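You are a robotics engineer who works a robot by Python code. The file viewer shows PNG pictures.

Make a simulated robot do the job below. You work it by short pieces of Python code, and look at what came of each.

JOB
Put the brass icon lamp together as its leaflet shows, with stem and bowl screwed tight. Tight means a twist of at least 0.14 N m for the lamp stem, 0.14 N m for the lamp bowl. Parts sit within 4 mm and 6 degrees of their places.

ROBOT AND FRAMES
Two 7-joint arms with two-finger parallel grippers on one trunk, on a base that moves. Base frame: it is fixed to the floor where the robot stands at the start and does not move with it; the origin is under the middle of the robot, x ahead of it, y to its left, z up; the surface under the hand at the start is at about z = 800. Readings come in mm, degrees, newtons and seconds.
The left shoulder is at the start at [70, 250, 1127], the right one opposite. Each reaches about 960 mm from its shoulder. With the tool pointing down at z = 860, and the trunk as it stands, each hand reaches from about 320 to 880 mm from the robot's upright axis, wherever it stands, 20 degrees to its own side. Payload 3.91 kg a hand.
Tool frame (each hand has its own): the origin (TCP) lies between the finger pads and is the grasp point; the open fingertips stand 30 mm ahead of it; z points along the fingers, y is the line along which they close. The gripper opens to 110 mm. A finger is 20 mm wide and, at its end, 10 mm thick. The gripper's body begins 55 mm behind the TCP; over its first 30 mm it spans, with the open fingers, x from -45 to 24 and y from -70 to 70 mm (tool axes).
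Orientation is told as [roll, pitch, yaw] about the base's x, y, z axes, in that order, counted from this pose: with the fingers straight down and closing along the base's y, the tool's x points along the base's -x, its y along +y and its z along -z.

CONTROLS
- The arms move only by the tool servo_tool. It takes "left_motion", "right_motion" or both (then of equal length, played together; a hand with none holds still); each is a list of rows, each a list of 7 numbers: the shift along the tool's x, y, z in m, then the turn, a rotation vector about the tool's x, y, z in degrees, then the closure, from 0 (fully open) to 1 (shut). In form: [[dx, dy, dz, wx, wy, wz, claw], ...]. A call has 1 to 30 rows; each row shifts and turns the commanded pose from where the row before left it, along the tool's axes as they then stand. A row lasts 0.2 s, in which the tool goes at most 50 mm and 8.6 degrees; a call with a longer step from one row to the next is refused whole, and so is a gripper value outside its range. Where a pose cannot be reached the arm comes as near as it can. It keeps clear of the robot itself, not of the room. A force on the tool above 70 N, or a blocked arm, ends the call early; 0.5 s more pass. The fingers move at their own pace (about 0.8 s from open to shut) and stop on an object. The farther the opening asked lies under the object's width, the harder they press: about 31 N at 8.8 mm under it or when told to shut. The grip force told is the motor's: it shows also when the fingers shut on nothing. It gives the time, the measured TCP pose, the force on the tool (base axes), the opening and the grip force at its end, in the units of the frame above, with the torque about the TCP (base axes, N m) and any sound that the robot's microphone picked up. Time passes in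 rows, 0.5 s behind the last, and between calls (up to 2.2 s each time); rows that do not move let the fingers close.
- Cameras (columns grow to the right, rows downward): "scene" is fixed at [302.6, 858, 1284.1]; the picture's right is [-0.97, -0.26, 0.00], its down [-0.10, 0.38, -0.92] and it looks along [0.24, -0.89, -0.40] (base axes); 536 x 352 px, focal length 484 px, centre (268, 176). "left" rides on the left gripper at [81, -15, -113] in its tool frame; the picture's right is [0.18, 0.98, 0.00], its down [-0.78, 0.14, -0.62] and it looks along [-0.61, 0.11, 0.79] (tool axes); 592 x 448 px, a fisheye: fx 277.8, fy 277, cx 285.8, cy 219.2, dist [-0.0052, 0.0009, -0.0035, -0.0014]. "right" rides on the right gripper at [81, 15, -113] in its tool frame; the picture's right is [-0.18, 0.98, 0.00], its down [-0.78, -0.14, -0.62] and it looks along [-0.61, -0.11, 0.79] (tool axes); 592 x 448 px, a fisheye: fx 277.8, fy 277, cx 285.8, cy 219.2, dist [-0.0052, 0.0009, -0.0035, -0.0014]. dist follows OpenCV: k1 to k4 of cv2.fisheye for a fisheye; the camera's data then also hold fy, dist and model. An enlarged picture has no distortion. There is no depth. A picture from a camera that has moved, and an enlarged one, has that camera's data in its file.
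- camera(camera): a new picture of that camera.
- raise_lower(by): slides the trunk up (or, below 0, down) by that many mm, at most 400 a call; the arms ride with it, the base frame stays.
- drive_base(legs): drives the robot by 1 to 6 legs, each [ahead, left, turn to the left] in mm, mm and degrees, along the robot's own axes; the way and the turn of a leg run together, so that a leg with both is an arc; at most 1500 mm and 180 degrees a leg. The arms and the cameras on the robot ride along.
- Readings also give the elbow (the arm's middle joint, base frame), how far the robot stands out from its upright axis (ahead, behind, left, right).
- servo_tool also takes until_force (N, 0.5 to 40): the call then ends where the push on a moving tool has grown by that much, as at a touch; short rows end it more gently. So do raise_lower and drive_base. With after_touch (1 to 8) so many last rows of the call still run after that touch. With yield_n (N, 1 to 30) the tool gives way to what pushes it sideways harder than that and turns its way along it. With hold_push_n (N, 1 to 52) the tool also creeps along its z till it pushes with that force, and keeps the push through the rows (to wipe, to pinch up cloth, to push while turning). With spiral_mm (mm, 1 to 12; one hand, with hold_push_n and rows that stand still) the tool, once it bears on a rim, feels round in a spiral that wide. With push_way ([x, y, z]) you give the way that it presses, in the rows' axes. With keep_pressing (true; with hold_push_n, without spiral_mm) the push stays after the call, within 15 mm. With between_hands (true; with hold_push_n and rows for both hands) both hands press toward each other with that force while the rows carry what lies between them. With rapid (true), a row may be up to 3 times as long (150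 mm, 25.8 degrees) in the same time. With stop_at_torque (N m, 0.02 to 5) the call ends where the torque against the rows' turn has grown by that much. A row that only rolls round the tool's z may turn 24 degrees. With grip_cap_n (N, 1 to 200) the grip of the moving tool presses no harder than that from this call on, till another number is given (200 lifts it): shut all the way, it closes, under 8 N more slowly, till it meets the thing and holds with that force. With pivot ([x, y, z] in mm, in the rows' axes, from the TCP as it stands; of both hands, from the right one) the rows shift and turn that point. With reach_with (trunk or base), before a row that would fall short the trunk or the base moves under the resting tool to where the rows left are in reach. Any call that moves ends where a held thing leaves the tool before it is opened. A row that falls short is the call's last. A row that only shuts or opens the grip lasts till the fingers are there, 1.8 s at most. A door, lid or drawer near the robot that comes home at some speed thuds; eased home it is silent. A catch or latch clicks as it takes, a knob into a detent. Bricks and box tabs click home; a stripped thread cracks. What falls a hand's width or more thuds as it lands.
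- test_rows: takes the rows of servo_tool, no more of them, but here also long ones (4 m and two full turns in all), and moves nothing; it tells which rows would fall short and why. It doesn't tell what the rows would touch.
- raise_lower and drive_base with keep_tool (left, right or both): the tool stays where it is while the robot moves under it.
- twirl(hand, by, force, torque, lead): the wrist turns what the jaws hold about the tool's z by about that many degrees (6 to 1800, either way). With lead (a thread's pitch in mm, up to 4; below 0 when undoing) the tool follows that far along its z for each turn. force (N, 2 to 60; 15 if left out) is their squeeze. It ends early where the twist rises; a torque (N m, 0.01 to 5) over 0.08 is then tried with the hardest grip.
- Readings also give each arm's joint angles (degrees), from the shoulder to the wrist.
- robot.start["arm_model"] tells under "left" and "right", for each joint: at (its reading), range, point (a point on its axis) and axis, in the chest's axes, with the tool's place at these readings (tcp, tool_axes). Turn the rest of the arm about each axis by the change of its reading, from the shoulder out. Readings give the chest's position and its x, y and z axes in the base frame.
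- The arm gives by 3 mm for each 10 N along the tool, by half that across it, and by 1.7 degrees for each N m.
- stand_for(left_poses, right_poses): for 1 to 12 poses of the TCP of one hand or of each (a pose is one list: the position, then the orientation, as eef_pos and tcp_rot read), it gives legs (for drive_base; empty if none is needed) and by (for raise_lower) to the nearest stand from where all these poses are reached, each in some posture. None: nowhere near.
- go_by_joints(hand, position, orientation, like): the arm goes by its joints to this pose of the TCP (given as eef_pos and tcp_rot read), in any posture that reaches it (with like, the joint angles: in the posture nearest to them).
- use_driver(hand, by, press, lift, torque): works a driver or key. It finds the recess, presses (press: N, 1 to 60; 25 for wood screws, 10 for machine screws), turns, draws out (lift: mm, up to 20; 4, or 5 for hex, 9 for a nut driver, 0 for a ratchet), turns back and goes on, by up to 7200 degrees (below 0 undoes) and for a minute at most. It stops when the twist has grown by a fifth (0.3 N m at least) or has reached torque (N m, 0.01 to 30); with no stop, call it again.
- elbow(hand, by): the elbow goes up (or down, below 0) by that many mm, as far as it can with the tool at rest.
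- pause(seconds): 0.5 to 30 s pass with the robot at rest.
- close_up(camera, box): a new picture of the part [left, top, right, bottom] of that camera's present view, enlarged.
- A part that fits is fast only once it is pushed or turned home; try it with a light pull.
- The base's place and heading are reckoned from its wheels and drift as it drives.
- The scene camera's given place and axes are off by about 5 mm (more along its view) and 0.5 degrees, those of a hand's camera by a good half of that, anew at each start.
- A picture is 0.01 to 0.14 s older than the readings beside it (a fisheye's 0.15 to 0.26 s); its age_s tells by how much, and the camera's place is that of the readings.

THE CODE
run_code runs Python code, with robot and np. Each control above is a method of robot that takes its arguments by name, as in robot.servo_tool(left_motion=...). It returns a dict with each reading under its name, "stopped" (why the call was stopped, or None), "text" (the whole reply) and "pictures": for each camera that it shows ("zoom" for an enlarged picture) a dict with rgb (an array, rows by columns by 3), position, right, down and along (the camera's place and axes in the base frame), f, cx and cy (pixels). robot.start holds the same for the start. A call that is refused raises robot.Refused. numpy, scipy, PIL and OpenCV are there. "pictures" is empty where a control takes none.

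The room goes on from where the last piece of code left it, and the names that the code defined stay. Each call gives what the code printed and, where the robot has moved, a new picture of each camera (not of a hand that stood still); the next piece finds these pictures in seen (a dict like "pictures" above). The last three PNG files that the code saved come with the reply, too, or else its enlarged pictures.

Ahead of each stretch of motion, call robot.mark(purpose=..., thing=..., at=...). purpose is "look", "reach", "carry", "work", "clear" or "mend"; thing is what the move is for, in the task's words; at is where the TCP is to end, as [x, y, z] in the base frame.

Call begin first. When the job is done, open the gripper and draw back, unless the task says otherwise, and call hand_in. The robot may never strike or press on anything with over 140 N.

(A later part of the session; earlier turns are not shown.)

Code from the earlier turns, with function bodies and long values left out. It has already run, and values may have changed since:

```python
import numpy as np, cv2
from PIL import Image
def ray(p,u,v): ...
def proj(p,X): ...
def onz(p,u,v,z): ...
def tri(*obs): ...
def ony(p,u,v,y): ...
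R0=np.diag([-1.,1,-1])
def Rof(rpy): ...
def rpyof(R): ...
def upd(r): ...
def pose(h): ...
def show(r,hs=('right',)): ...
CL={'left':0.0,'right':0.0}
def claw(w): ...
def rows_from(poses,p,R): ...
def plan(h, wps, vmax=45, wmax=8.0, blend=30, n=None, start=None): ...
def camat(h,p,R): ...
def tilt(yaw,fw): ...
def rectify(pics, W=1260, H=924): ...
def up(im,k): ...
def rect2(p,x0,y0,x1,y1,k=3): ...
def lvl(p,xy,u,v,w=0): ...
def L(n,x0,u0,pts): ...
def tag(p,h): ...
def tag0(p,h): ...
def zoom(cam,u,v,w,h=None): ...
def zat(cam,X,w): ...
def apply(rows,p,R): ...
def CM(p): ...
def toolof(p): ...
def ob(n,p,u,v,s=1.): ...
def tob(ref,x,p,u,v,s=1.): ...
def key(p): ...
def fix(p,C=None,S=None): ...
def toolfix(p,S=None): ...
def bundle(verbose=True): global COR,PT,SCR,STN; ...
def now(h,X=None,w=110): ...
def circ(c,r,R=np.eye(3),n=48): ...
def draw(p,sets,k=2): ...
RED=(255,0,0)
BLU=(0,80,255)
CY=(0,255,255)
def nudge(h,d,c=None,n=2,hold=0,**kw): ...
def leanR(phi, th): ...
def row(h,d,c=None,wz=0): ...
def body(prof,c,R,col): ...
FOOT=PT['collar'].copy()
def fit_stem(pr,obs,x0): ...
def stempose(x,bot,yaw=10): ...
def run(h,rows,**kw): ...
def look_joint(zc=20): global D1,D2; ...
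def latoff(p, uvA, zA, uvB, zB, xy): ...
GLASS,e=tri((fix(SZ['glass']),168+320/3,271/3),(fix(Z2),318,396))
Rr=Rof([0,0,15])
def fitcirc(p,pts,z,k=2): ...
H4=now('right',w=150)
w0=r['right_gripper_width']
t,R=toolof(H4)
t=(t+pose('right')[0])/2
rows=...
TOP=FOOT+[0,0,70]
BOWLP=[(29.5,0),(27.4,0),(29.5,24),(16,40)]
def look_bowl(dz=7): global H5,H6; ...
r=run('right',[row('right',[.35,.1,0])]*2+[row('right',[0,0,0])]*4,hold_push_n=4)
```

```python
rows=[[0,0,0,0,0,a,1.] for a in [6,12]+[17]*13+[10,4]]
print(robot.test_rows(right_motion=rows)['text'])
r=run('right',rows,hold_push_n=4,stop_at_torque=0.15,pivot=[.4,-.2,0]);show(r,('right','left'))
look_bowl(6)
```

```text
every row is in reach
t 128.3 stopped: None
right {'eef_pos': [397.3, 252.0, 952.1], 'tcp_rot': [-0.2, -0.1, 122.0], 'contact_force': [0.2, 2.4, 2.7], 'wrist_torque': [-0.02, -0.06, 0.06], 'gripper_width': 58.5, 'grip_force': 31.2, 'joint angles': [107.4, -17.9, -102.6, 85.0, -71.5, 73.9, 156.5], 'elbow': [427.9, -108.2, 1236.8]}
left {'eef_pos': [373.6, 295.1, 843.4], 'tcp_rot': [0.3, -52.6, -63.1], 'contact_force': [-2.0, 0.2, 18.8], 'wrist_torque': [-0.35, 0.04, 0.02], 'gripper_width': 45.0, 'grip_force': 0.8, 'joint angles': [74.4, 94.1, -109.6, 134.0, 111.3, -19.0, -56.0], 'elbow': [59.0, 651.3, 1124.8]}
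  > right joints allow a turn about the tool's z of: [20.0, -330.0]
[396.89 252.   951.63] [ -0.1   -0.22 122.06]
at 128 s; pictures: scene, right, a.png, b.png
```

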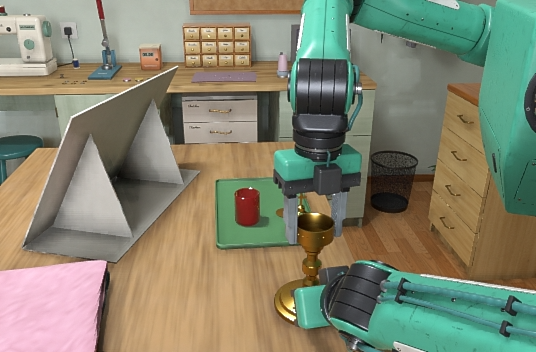

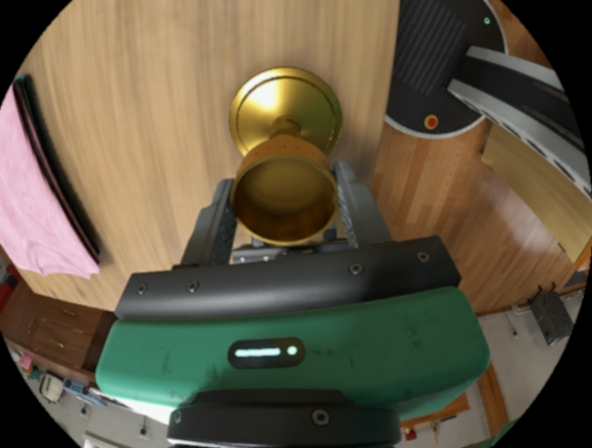

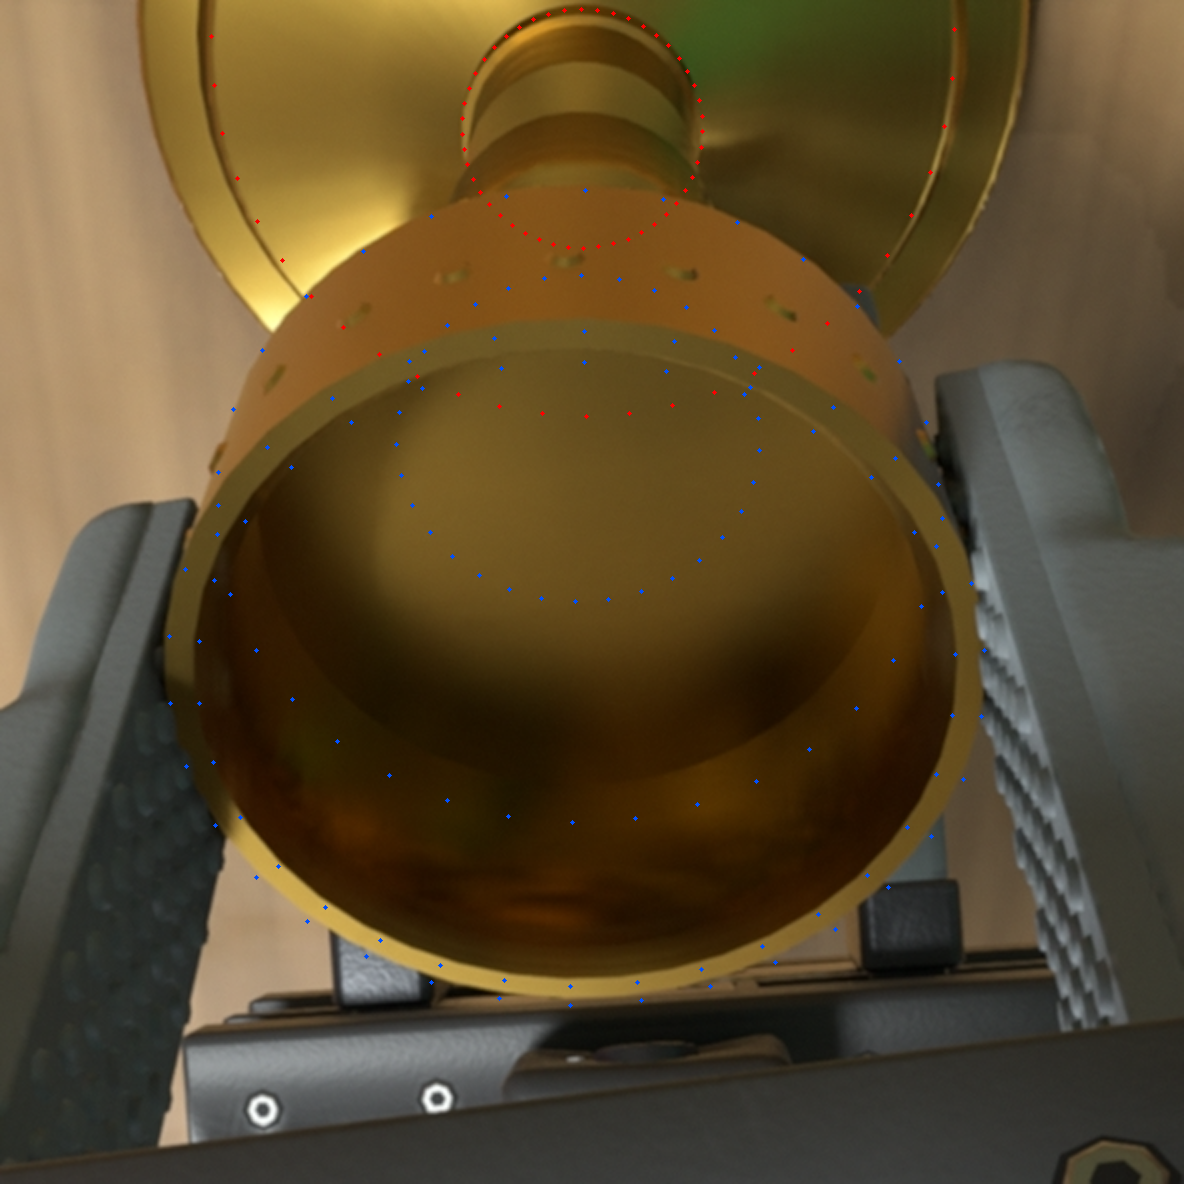

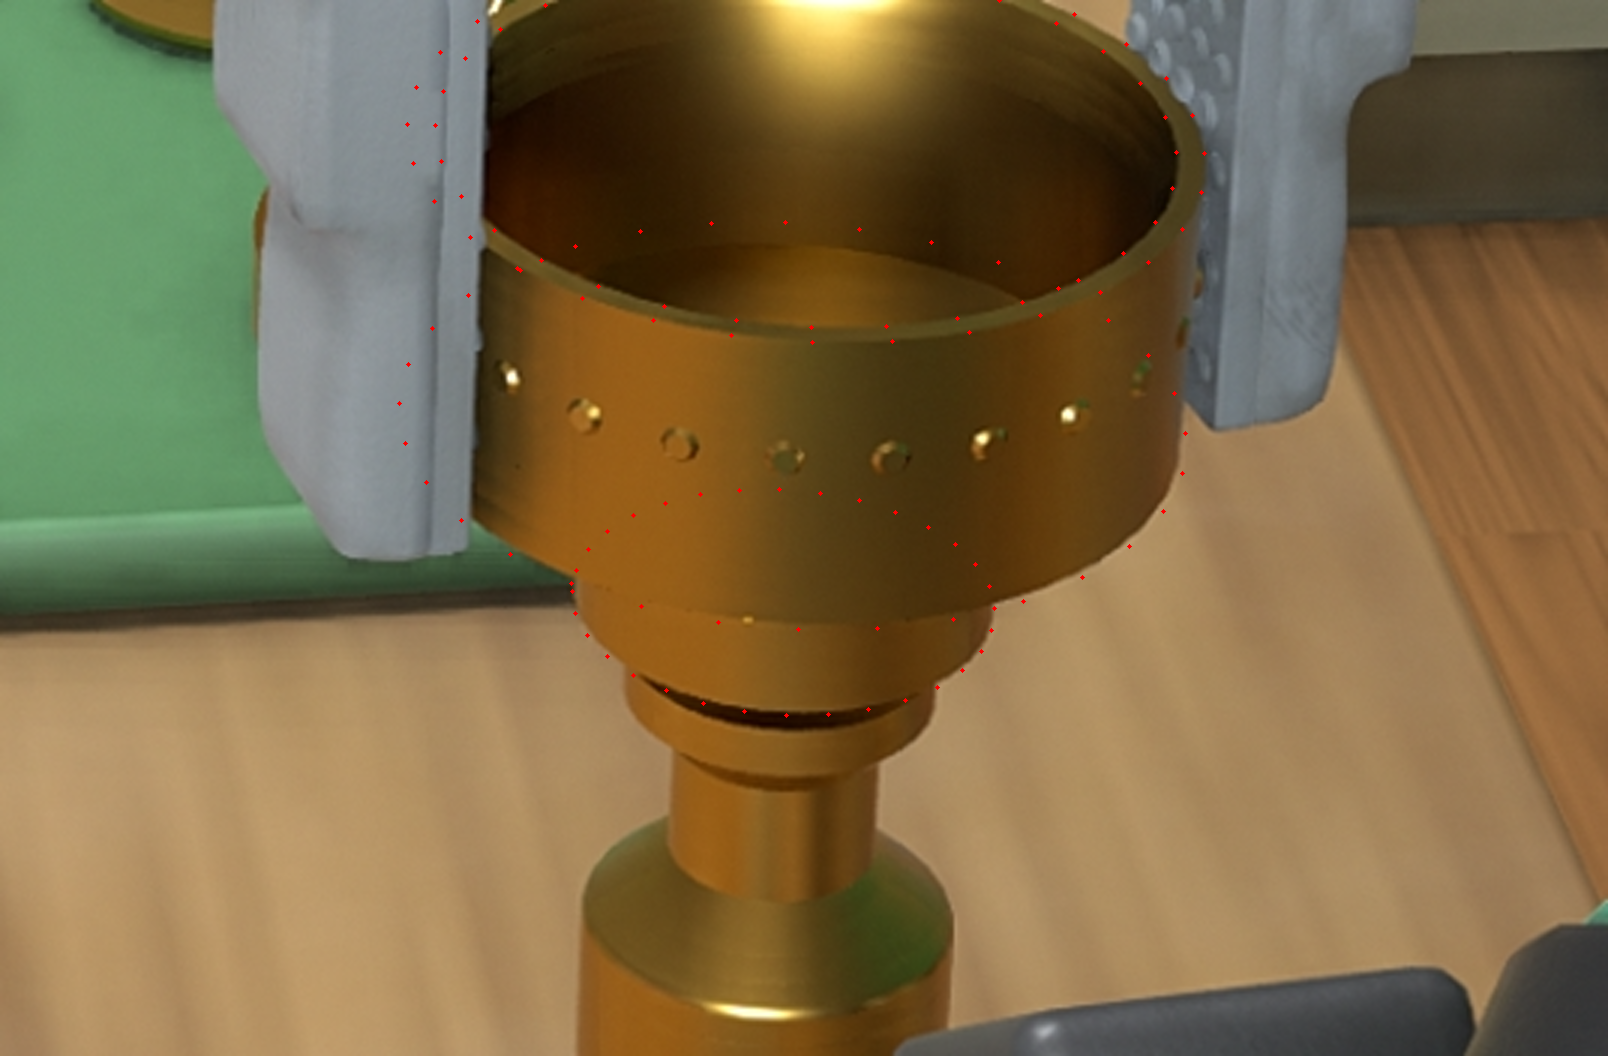

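```python
co=claw(68)
rows=[row('right',[0,.2,1.2],1.),[0,0,0,0,0,0,co]]+[[0,0,0,0,0,-a,co] for a in [10,20]+[23]*6+[18,8]]
r=run('right',rows,pivot=[.2,-.1,0]);show(r)
r=upd(robot.twirl(hand='right',by=1440,force=20,torque=0.25,lead=1.5));show(r,('right','left'))
look_bowl(7)
```

```text
t 131.3 stopped: None
right {'eef_pos': [397.9, 251.6, 950.4], 'tcp_rot': [0.2, 0.1, -43.7], 'contact_force': [0.4, -0.3, 0.6], 'wrist_torque': [-0.01, -0.02, -0.04], 'gripper_width': 68.8, 'grip_force': 0.0, 'joint angles': [96.7, -16.6, -93.9, 84.9, -83.3, 84.5, -35.4], 'elbow': [445.8, -116.2, 1174.9]}
  > right joints allow a turn about the tool's z of: [210.0, -130.0]
t 182.3 stopped: the twist at the wrist rose to the torque asked for
right {'eef_pos': [397.1, 251.3, 946.5], 'tcp_rot': [0.1, -0.1, -81.6], 'contact_force': [-0.5, 0.1, 0.1], 'wrist_torque': [-0.01, -0.01, 0.04], 'gripper_width': 74.2, 'grip_force': 0.1, 'joint angles': [96.8, -16.7, -94.6, 84.8, -83.0, 84.3, 2.4], 'elbow': [445.3, -114.5, 1173.4]}
left {'eef_pos': [373.7, 295.1, 843.4], 'tcp_rot': [0.3, -52.6, -63.1], 'contact_force': [-1.9, 0.4, 18.8], 'wrist_torque': [-0.38, 0.03, -0.05], 'gripper_width': 45.2, 'grip_force': 0.6, 'joint angles': [74.4, 94.1, -109.6, 134.0, 111.3, -19.0, -56.1], 'elbow': [59.4, 649.3, 1125.7]}
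  > fingers rolled: 1176.0
  > strokes: 9
  > stopped: the twist at the wrist rose to the torque asked for
[397.35 250.82 945.67] [  0.11  -0.21 -81.58]
at 182 s; pictures: scene, right, a.png, b.png
```

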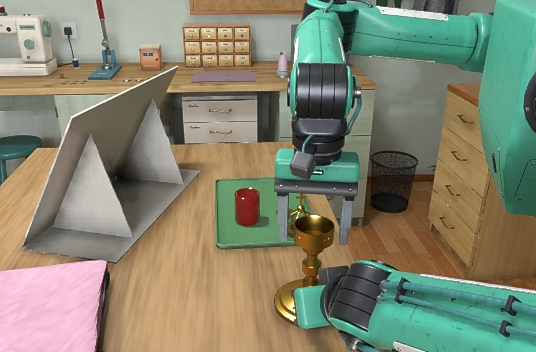

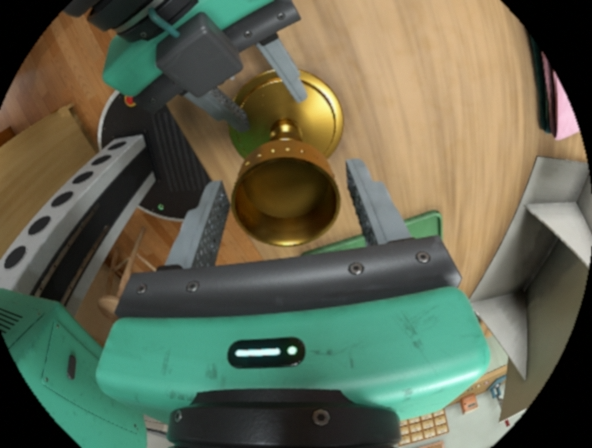

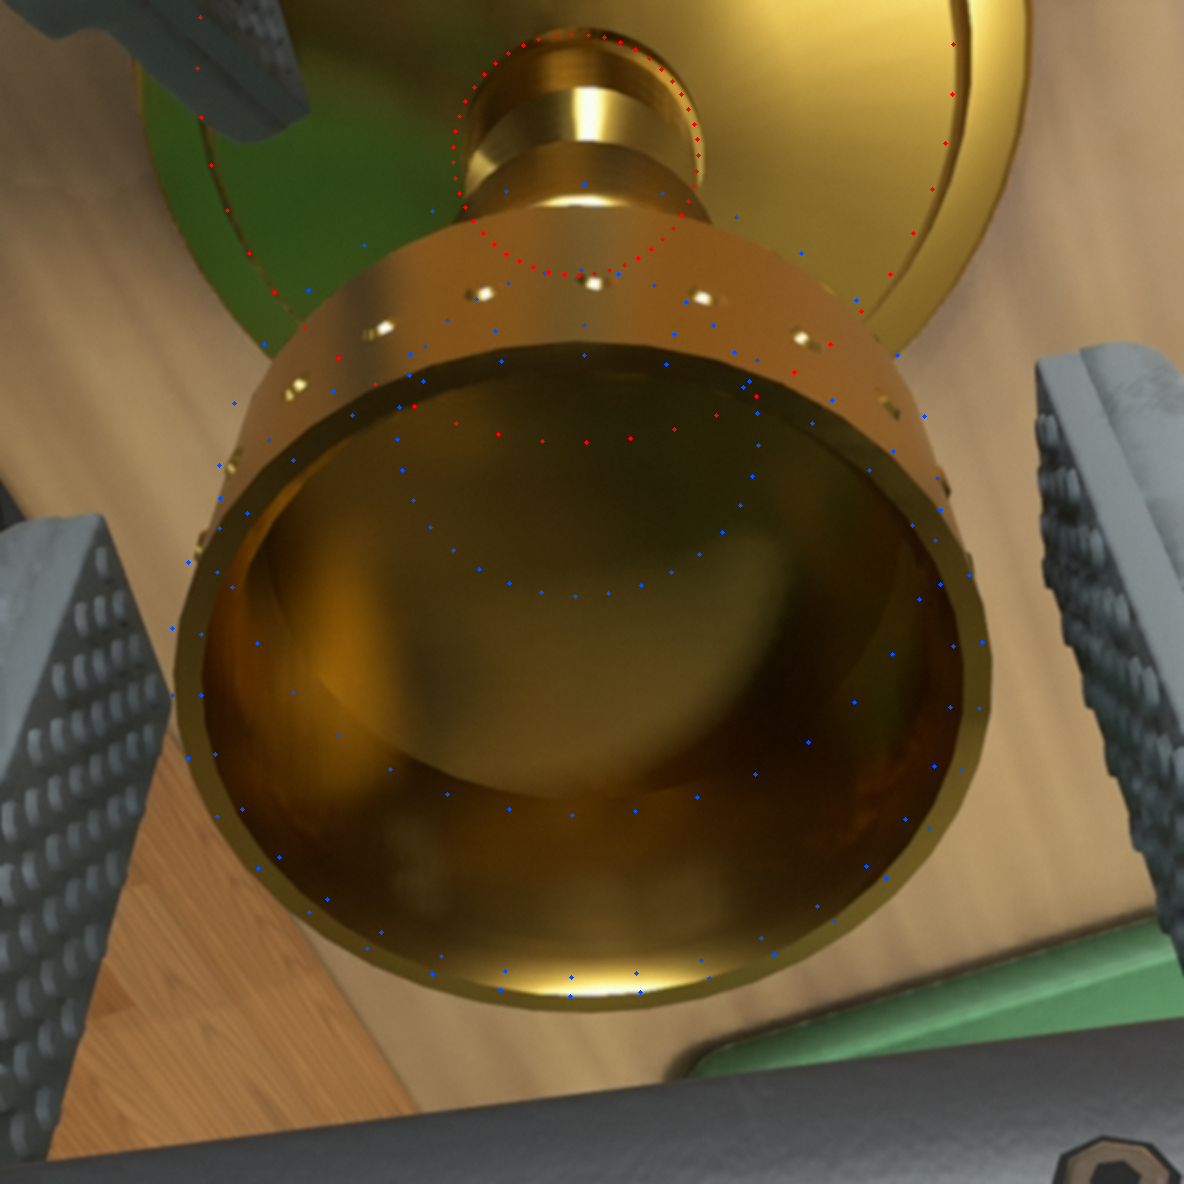

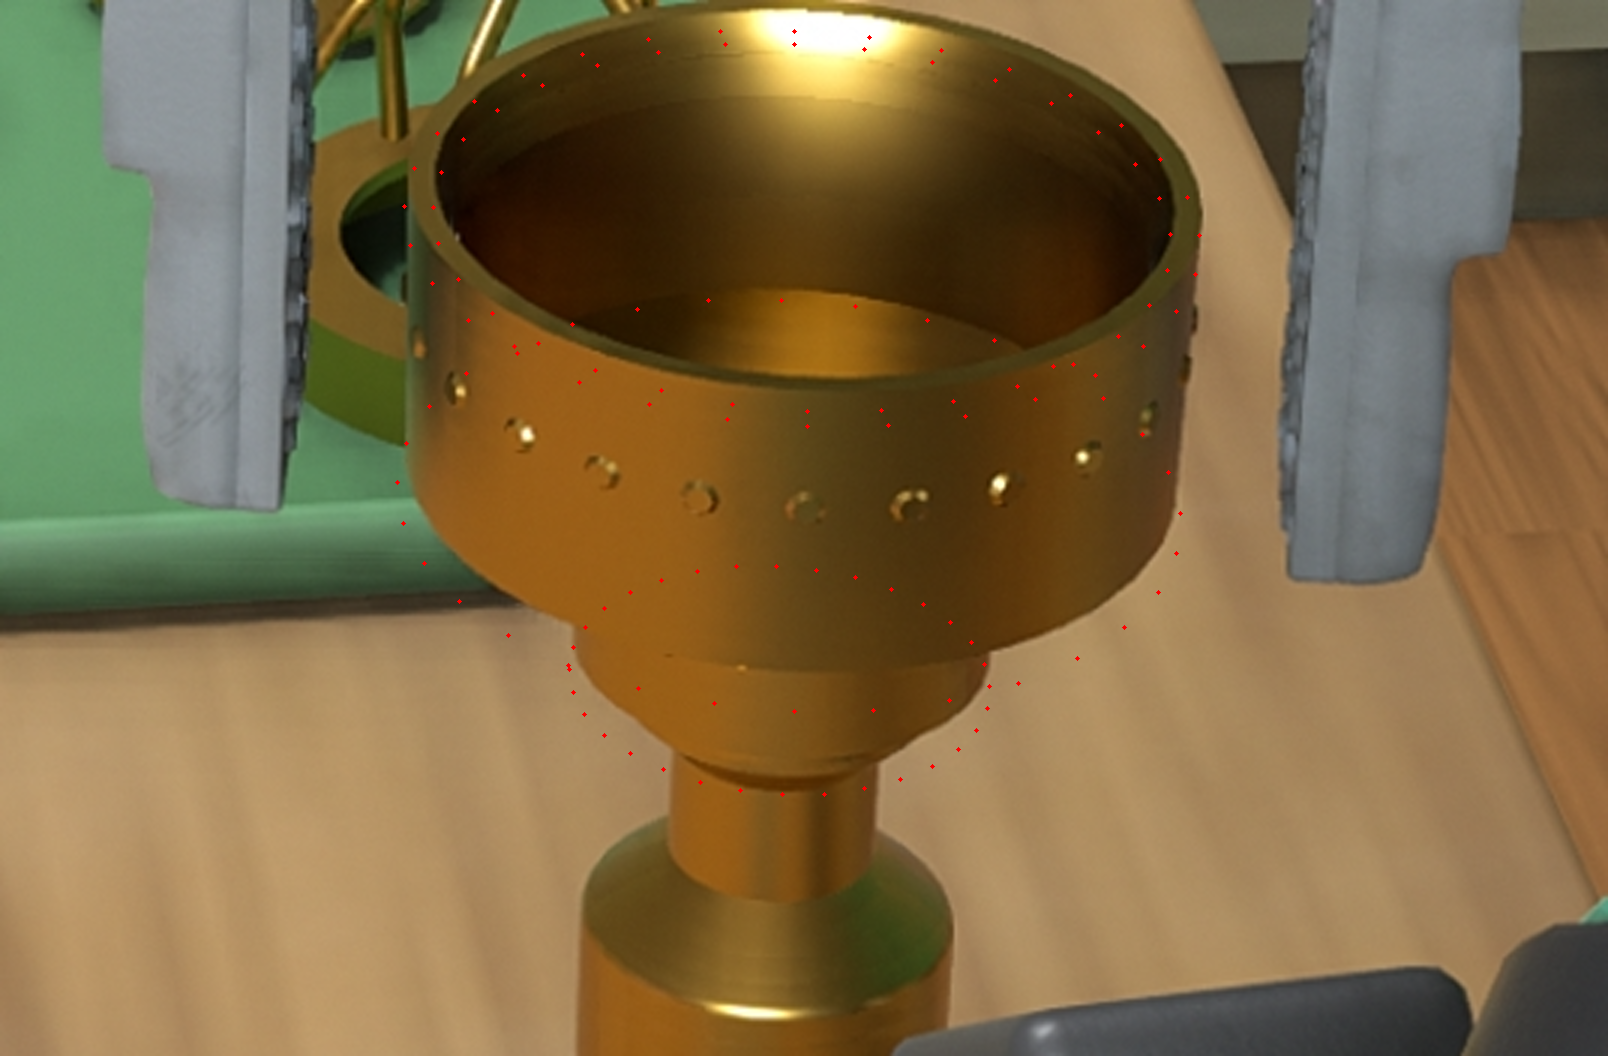

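```python
t,R=pose('right');Rr=Rof([0,0,10])
rows=plan('right',[(t+[0,0,65],Rof([0,0,-72]),None),(np.r_[GLASS[:2],975],Rof([0,0,2]),claw(70)),(np.r_[GLASS[:2],902],Rr,None)],blend=25)
tx=robot.test_rows(right_motion=rows)['text'];print(len(rows),tx)
GLP=[(25.4,0),(22.4,0),(25.3,62)]
if tx.startswith('every'):
    robot.mark(purpose='reach',thing='red glass',at=[568,30,869])
    r=run('right',rows);show(r)
    I1=zat('right',GLASS-[0,0,20],140);t,R=toolof(I1);print(t)
    Image.fromarray(draw(I1,body(GLP,GLASS,R0,RED))).save('a.png')
    RIM=FOOT+[0,0,110]
    I2=zat('scene',RIM-[0,0,15],84);Image.fromarray(draw(I2,body(BOWLP+[(26.2,22)],RIM,R0,RED),3)).save('b.png')
```

```text
15 every row is in reach
t 185.8 stopped: None
right {'eef_pos': [570.5, 27.7, 903.2], 'tcp_rot': [-0.2, 0.2, 10.2], 'contact_force': [0.3, -0.5, 0.3], 'wrist_torque': [-0.01, -0.03, 0.01], 'gripper_width': 68.0, 'grip_force': 0.1, 'joint angles': [88.8, 13.9, -93.7, 90.2, -91.1, 86.2, -113.8], 'elbow': [463.4, -327.6, 1120.5]}
  > right joints allow a turn about the tool's z of: [280.0, -50.0]
[569.62  28.58 901.89]
at 186 s; pictures: scene, right, a.png, b.png
```

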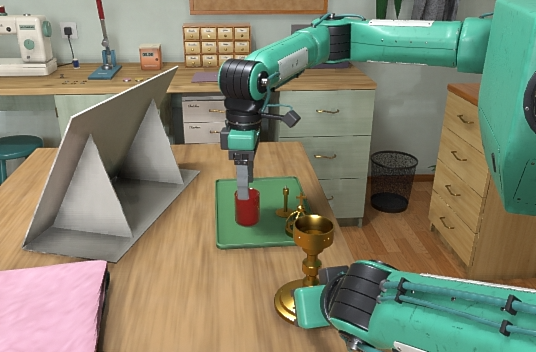

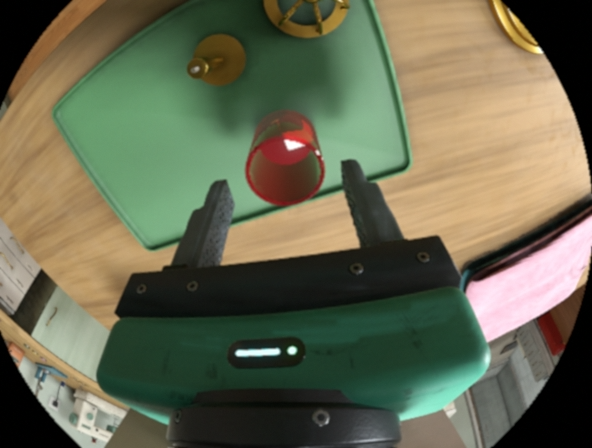

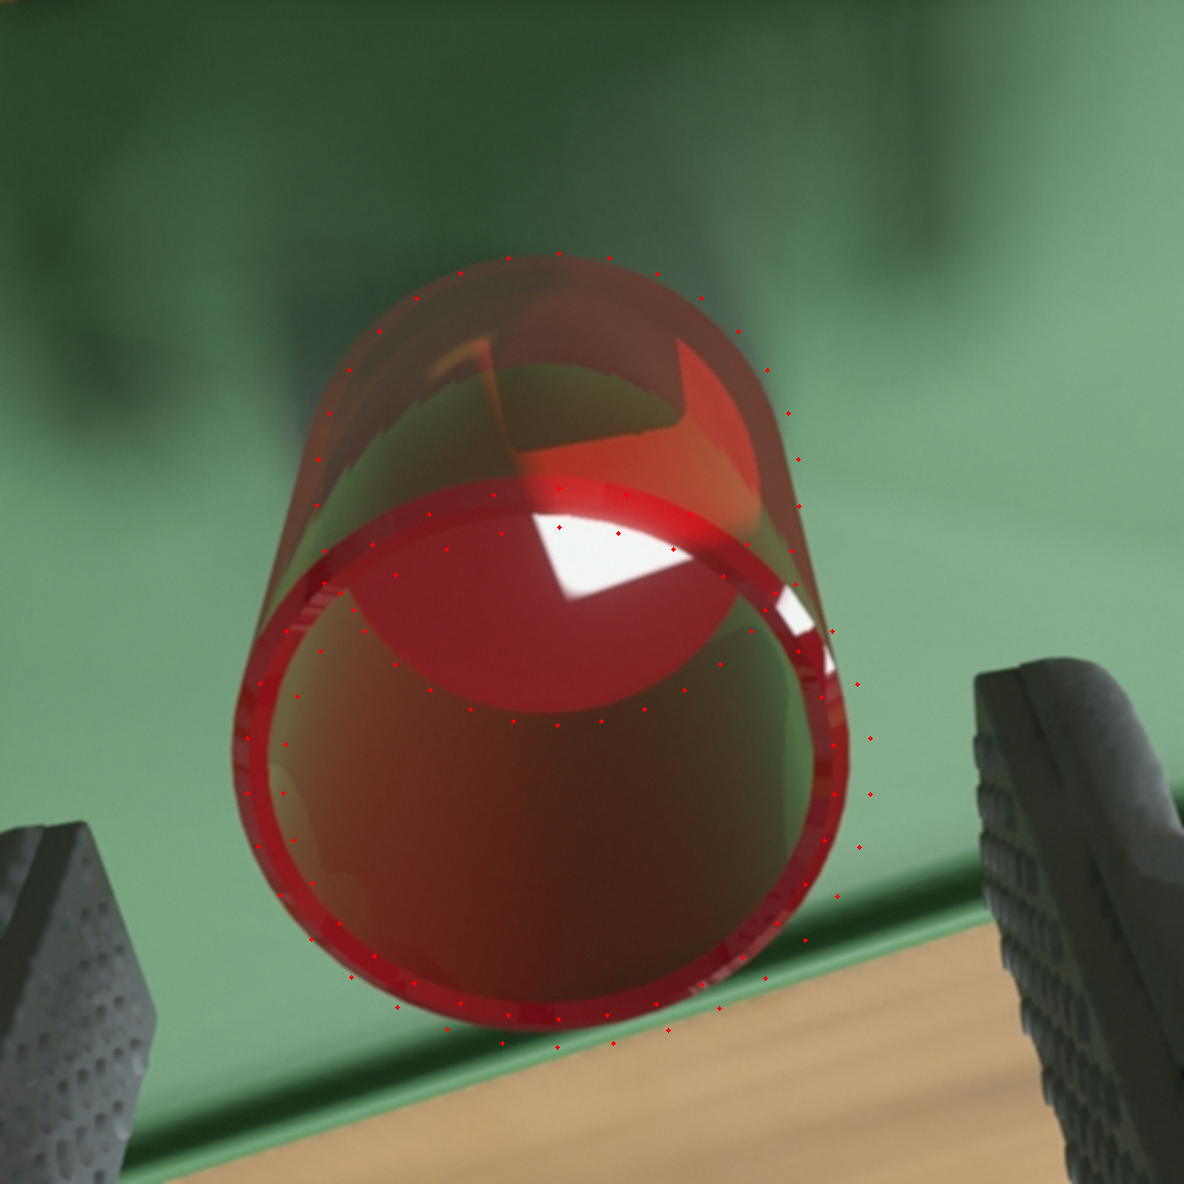

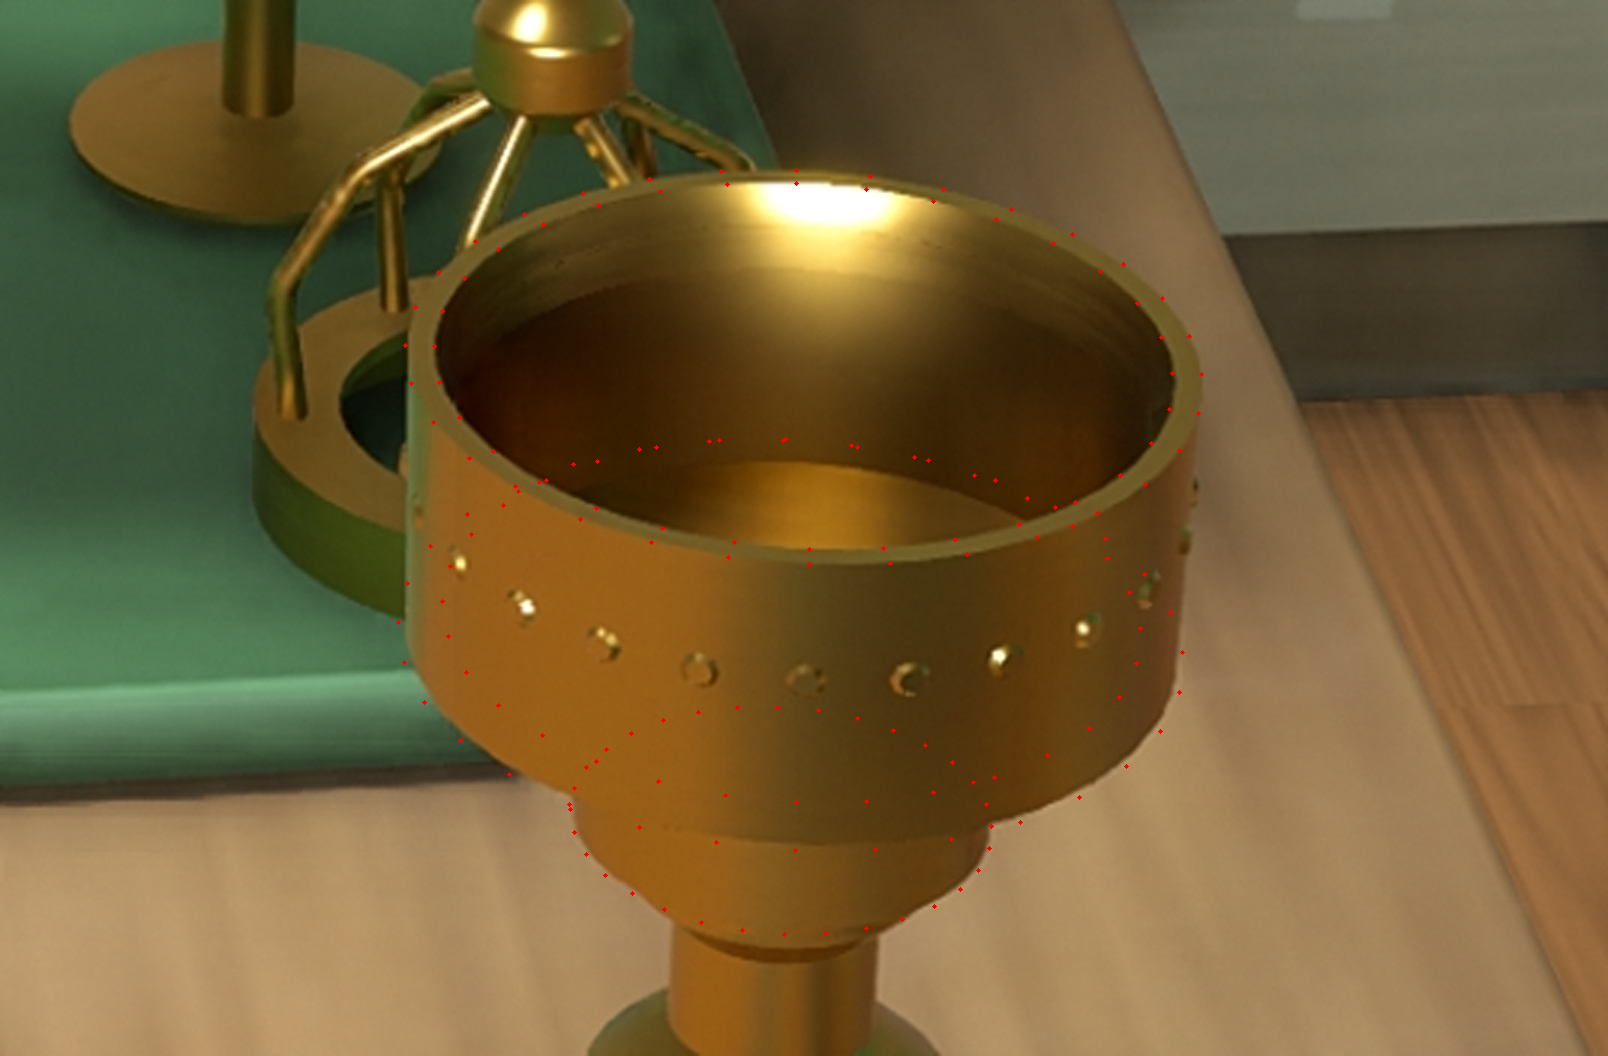

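```python
cg,rg=fitcirc(I1,[(232,752),(849,752),(541,476),(541,1032)],863.8);print(cg,rg)
IW=zat('right',PT['wicktip']-[0,0,20],100)
rows=plan('right',[(np.r_[cg[:2],868],Rr,claw(62))],vmax=15,start=(t,R,CL['right']))
r=run('right',rows);show(r)
I3=now('right',w=150);t,R=toolof(I3);print(t)
Image.fromarray(draw(I3,body(GLP,np.r_[t[:2],864.3],R0,CY))).save('a.png')
Image.fromarray(IW['rgb']).save('b.png')
```

```text
[567.03  28.35 863.8 ] 25.17612194848966
t 187.1 stopped: None
right {'eef_pos': [565.1, 28.6, 869.9], 'tcp_rot': [-0.3, -0.2, 10.0], 'contact_force': [0.3, -0.4, -0.2], 'wrist_torque': [-0.01, 0.01, 0.02], 'gripper_width': 62.0, 'grip_force': 0.1, 'joint angles': [86.4, 13.8, -95.5, 90.7, -94.0, 83.8, -112.8], 'elbow': [460.6, -326.8, 1101.3]}
  > right joints allow a turn about the tool's z of: [290.0, -60.0]
[565.4   28.67 869.86]
at 187 s; pictures: scene, right, a.png, b.png
```

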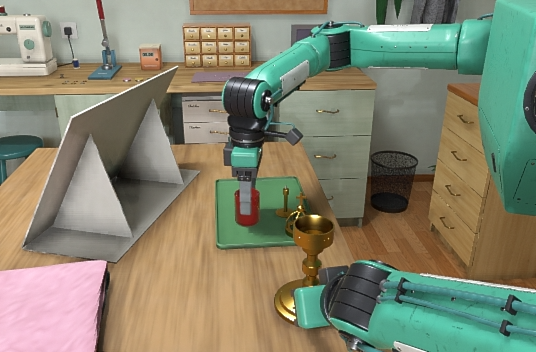

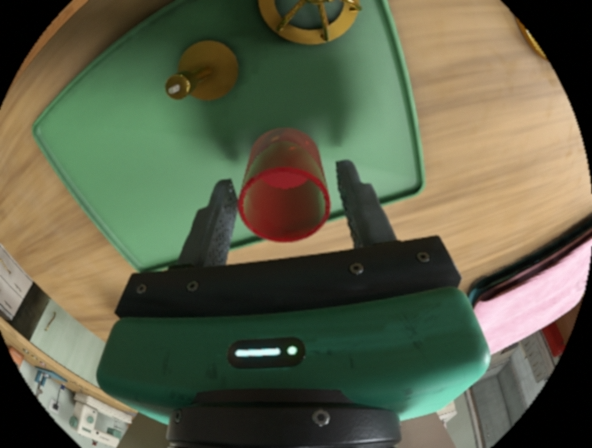

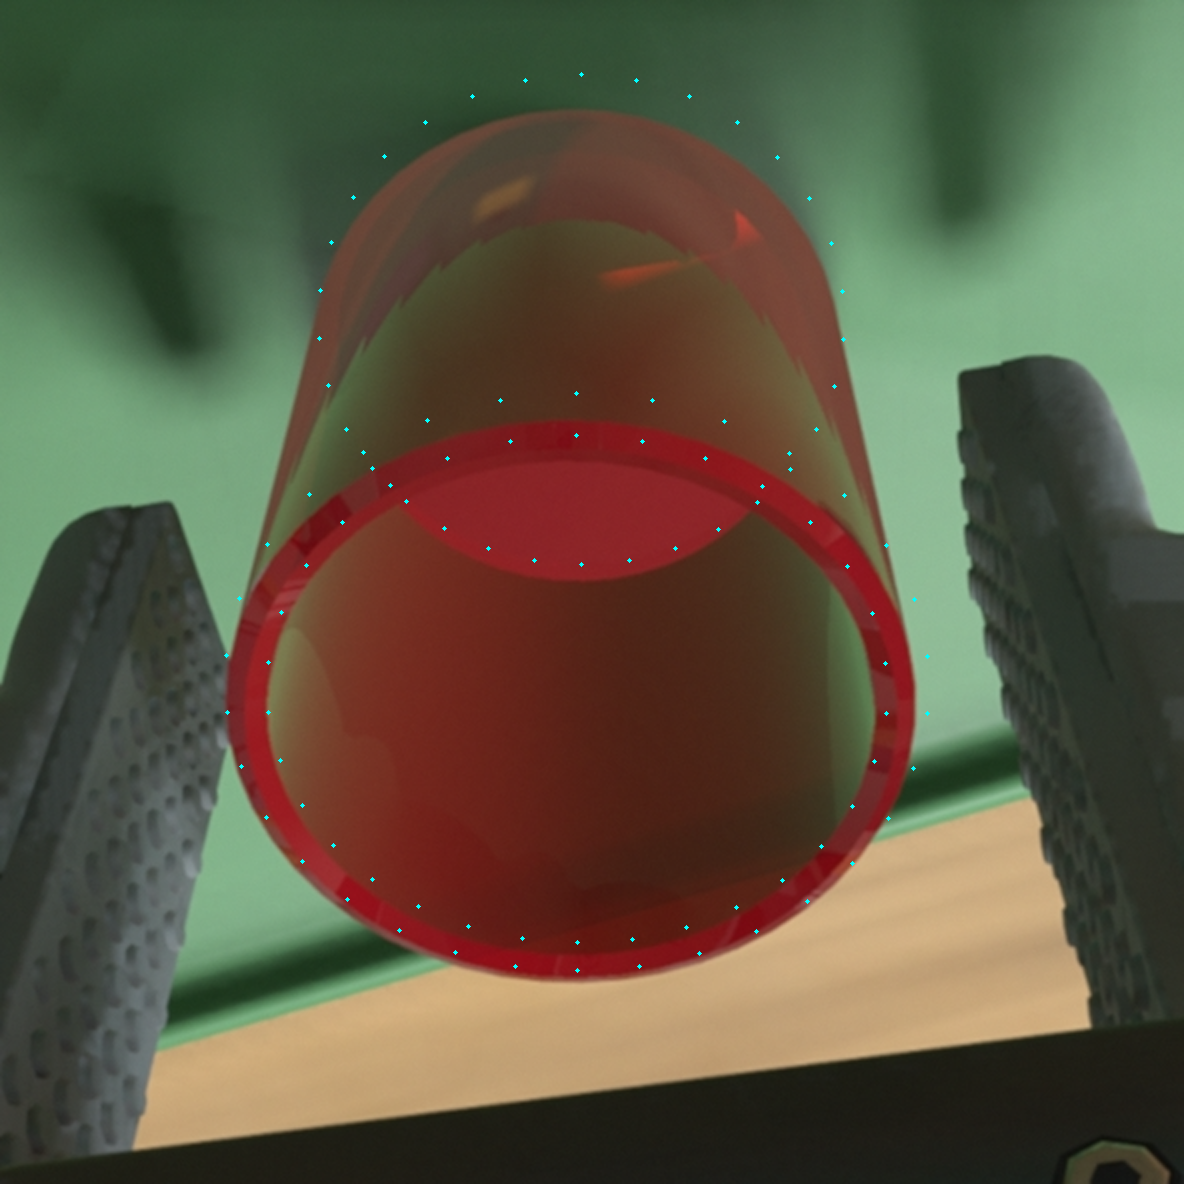

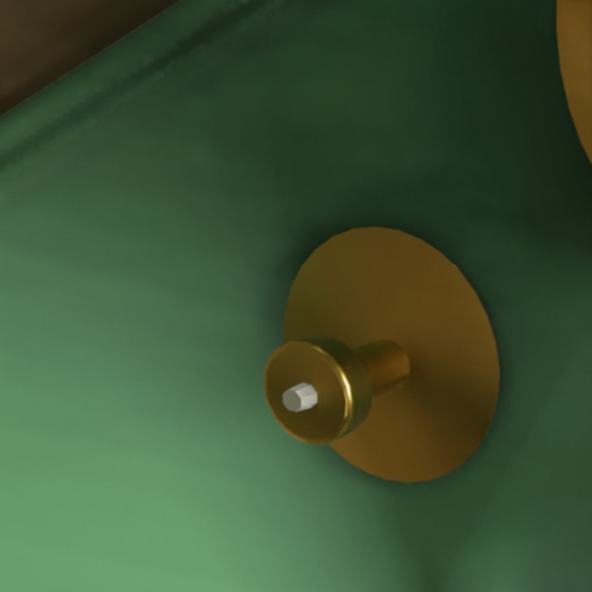

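```python
r=run('right',[row('right',[1.8,0,-.5],claw(57)),row('right',[0,0,0],1.),row('right',[0,0,0],1.),row('right',[0,0,0],1.)],grip_cap_n=15);show(r)
I4=now('right',w=150);w0=r['right_gripper_width']
robot.mark(purpose='carry',thing='red glass',at=[397,251,984])
t,R=toolof(I4);t=(t+pose('right')[0])/2;print(t);GZ=t[2]-803
rows=plan('right',[(t+[0,0,100],None,None),(np.r_[(t[:2]+FOOT[:2])/2,1035],None,None),(np.r_[FOOT[:2],1045],Rr,None),(np.r_[FOOT[:2],948+GZ],None,None)],vmax=36,blend=28,start=(t,R,1.))
tx=robot.test_rows(right_motion=rows)['text'];print(len(rows),tx)
if 47<w0<52 and r['right_grip_force']>10 and tx.startswith('every'):
    r=run('right',rows[:3]);show(r)
    I5=now('right',w=150)
    Image.fromarray(np.hstack([I4['rgb'],I5['rgb']])).save('c.png')
    def redmask(p): a=p['rgb'].astype(int);return (a[...,0]>2.5*a[...,1])&(a[...,0]>70)
    y4,y5=[np.where(redmask(p)[:,270:310].any(1))[0].max() for p in(I4,I5)];print(y4,y5)
    if abs(y4-y5)<6:
        r=run('right',rows[3:]);show(r,('right','left'))
def look_glass():
    global I6,I7
    I6=zat('right',RIM+[0,0,25],150);t,R=toolof(I6);print(t,rpyof(R),t[2]-GZ);I7=zat('scene',RIM+[0,0,5],100)
    Image.fromarray(draw(I6,body(GLP,t+R@[0,0,GZ-61],R,CY)+body(BOWLP[:2],RIM,R0,(0,255,0)))).save('a.png')
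    Image.fromarray(draw(I7,body(GLP,np.r_[FOOT[:2],t[2]-GZ+61],R0,CY),3)).save('b.png')
look_glass()
```

```text
t 188.4 stopped: None
right {'eef_pos': [567.9, 29.7, 869.1], 'tcp_rot': [-0.3, -0.1, 10.0], 'contact_force': [0.0, 0.3, 0.4], 'wrist_torque': [-0.01, 0.0, 0.01], 'gripper_width': 50.1, 'grip_force': 15.0, 'joint angles': [86.3, 13.6, -95.5, 90.1, -93.9, 83.8, -113.1], 'elbow': [464.1, -325.3, 1100.1]}
  > right joints allow a turn about the tool's z of: [290.0, -50.0]
[567.54  29.69 868.93]
15 every row is in reach
t 189.5 stopped: None
right {'eef_pos': [568.4, 30.8, 937.4], 'tcp_rot': [-0.3, 0.0, 10.1], 'contact_force': [-0.1, 1.1, -0.2], 'wrist_torque': [0.01, 0.06, 0.03], 'gripper_width': 50.1, 'grip_force': 15.4, 'joint angles': [91.2, 13.7, -91.7, 90.9, -89.1, 88.7, -112.9], 'elbow': [465.0, -323.7, 1138.0]}
  > right joints allow a turn about the tool's z of: [280.0, -50.0]
487 488
t 192.4 stopped: None
right {'eef_pos': [397.5, 252.6, 1015.5], 'tcp_rot': [0.0, -0.1, 10.0], 'contact_force': [0.2, -0.1, -0.9], 'wrist_torque': [-0.03, 0.03, 0.02], 'gripper_width': 50.1, 'grip_force': 15.6, 'joint angles': [99.5, -16.5, -86.8, 83.6, -81.2, 91.4, -89.6], 'elbow': [444.0, -116.8, 1192.1]}
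left {'eef_pos': [373.7, 295.1, 843.4], 'tcp_rot': [0.1, -52.6, -63.1], 'contact_force': [-1.7, 1.3, 16.8], 'wrist_torque': [-0.22, 0.05, -0.02], 'gripper_width': 45.2, 'grip_force': 0.3, 'joint angles': [74.3, 94.1, -109.4, 134.1, 110.6, -19.1, -55.3], 'elbow': [58.5, 652.3, 1128.1]}
  > right joints allow a turn about the tool's z of: [270.0, -80.0]
[ 396.62  253.17 1014.08] [ 0.09 -0.   10.1 ] 948.1560941733755
at 192 s; pictures: scene, right, c.png, a.png, b.png
```

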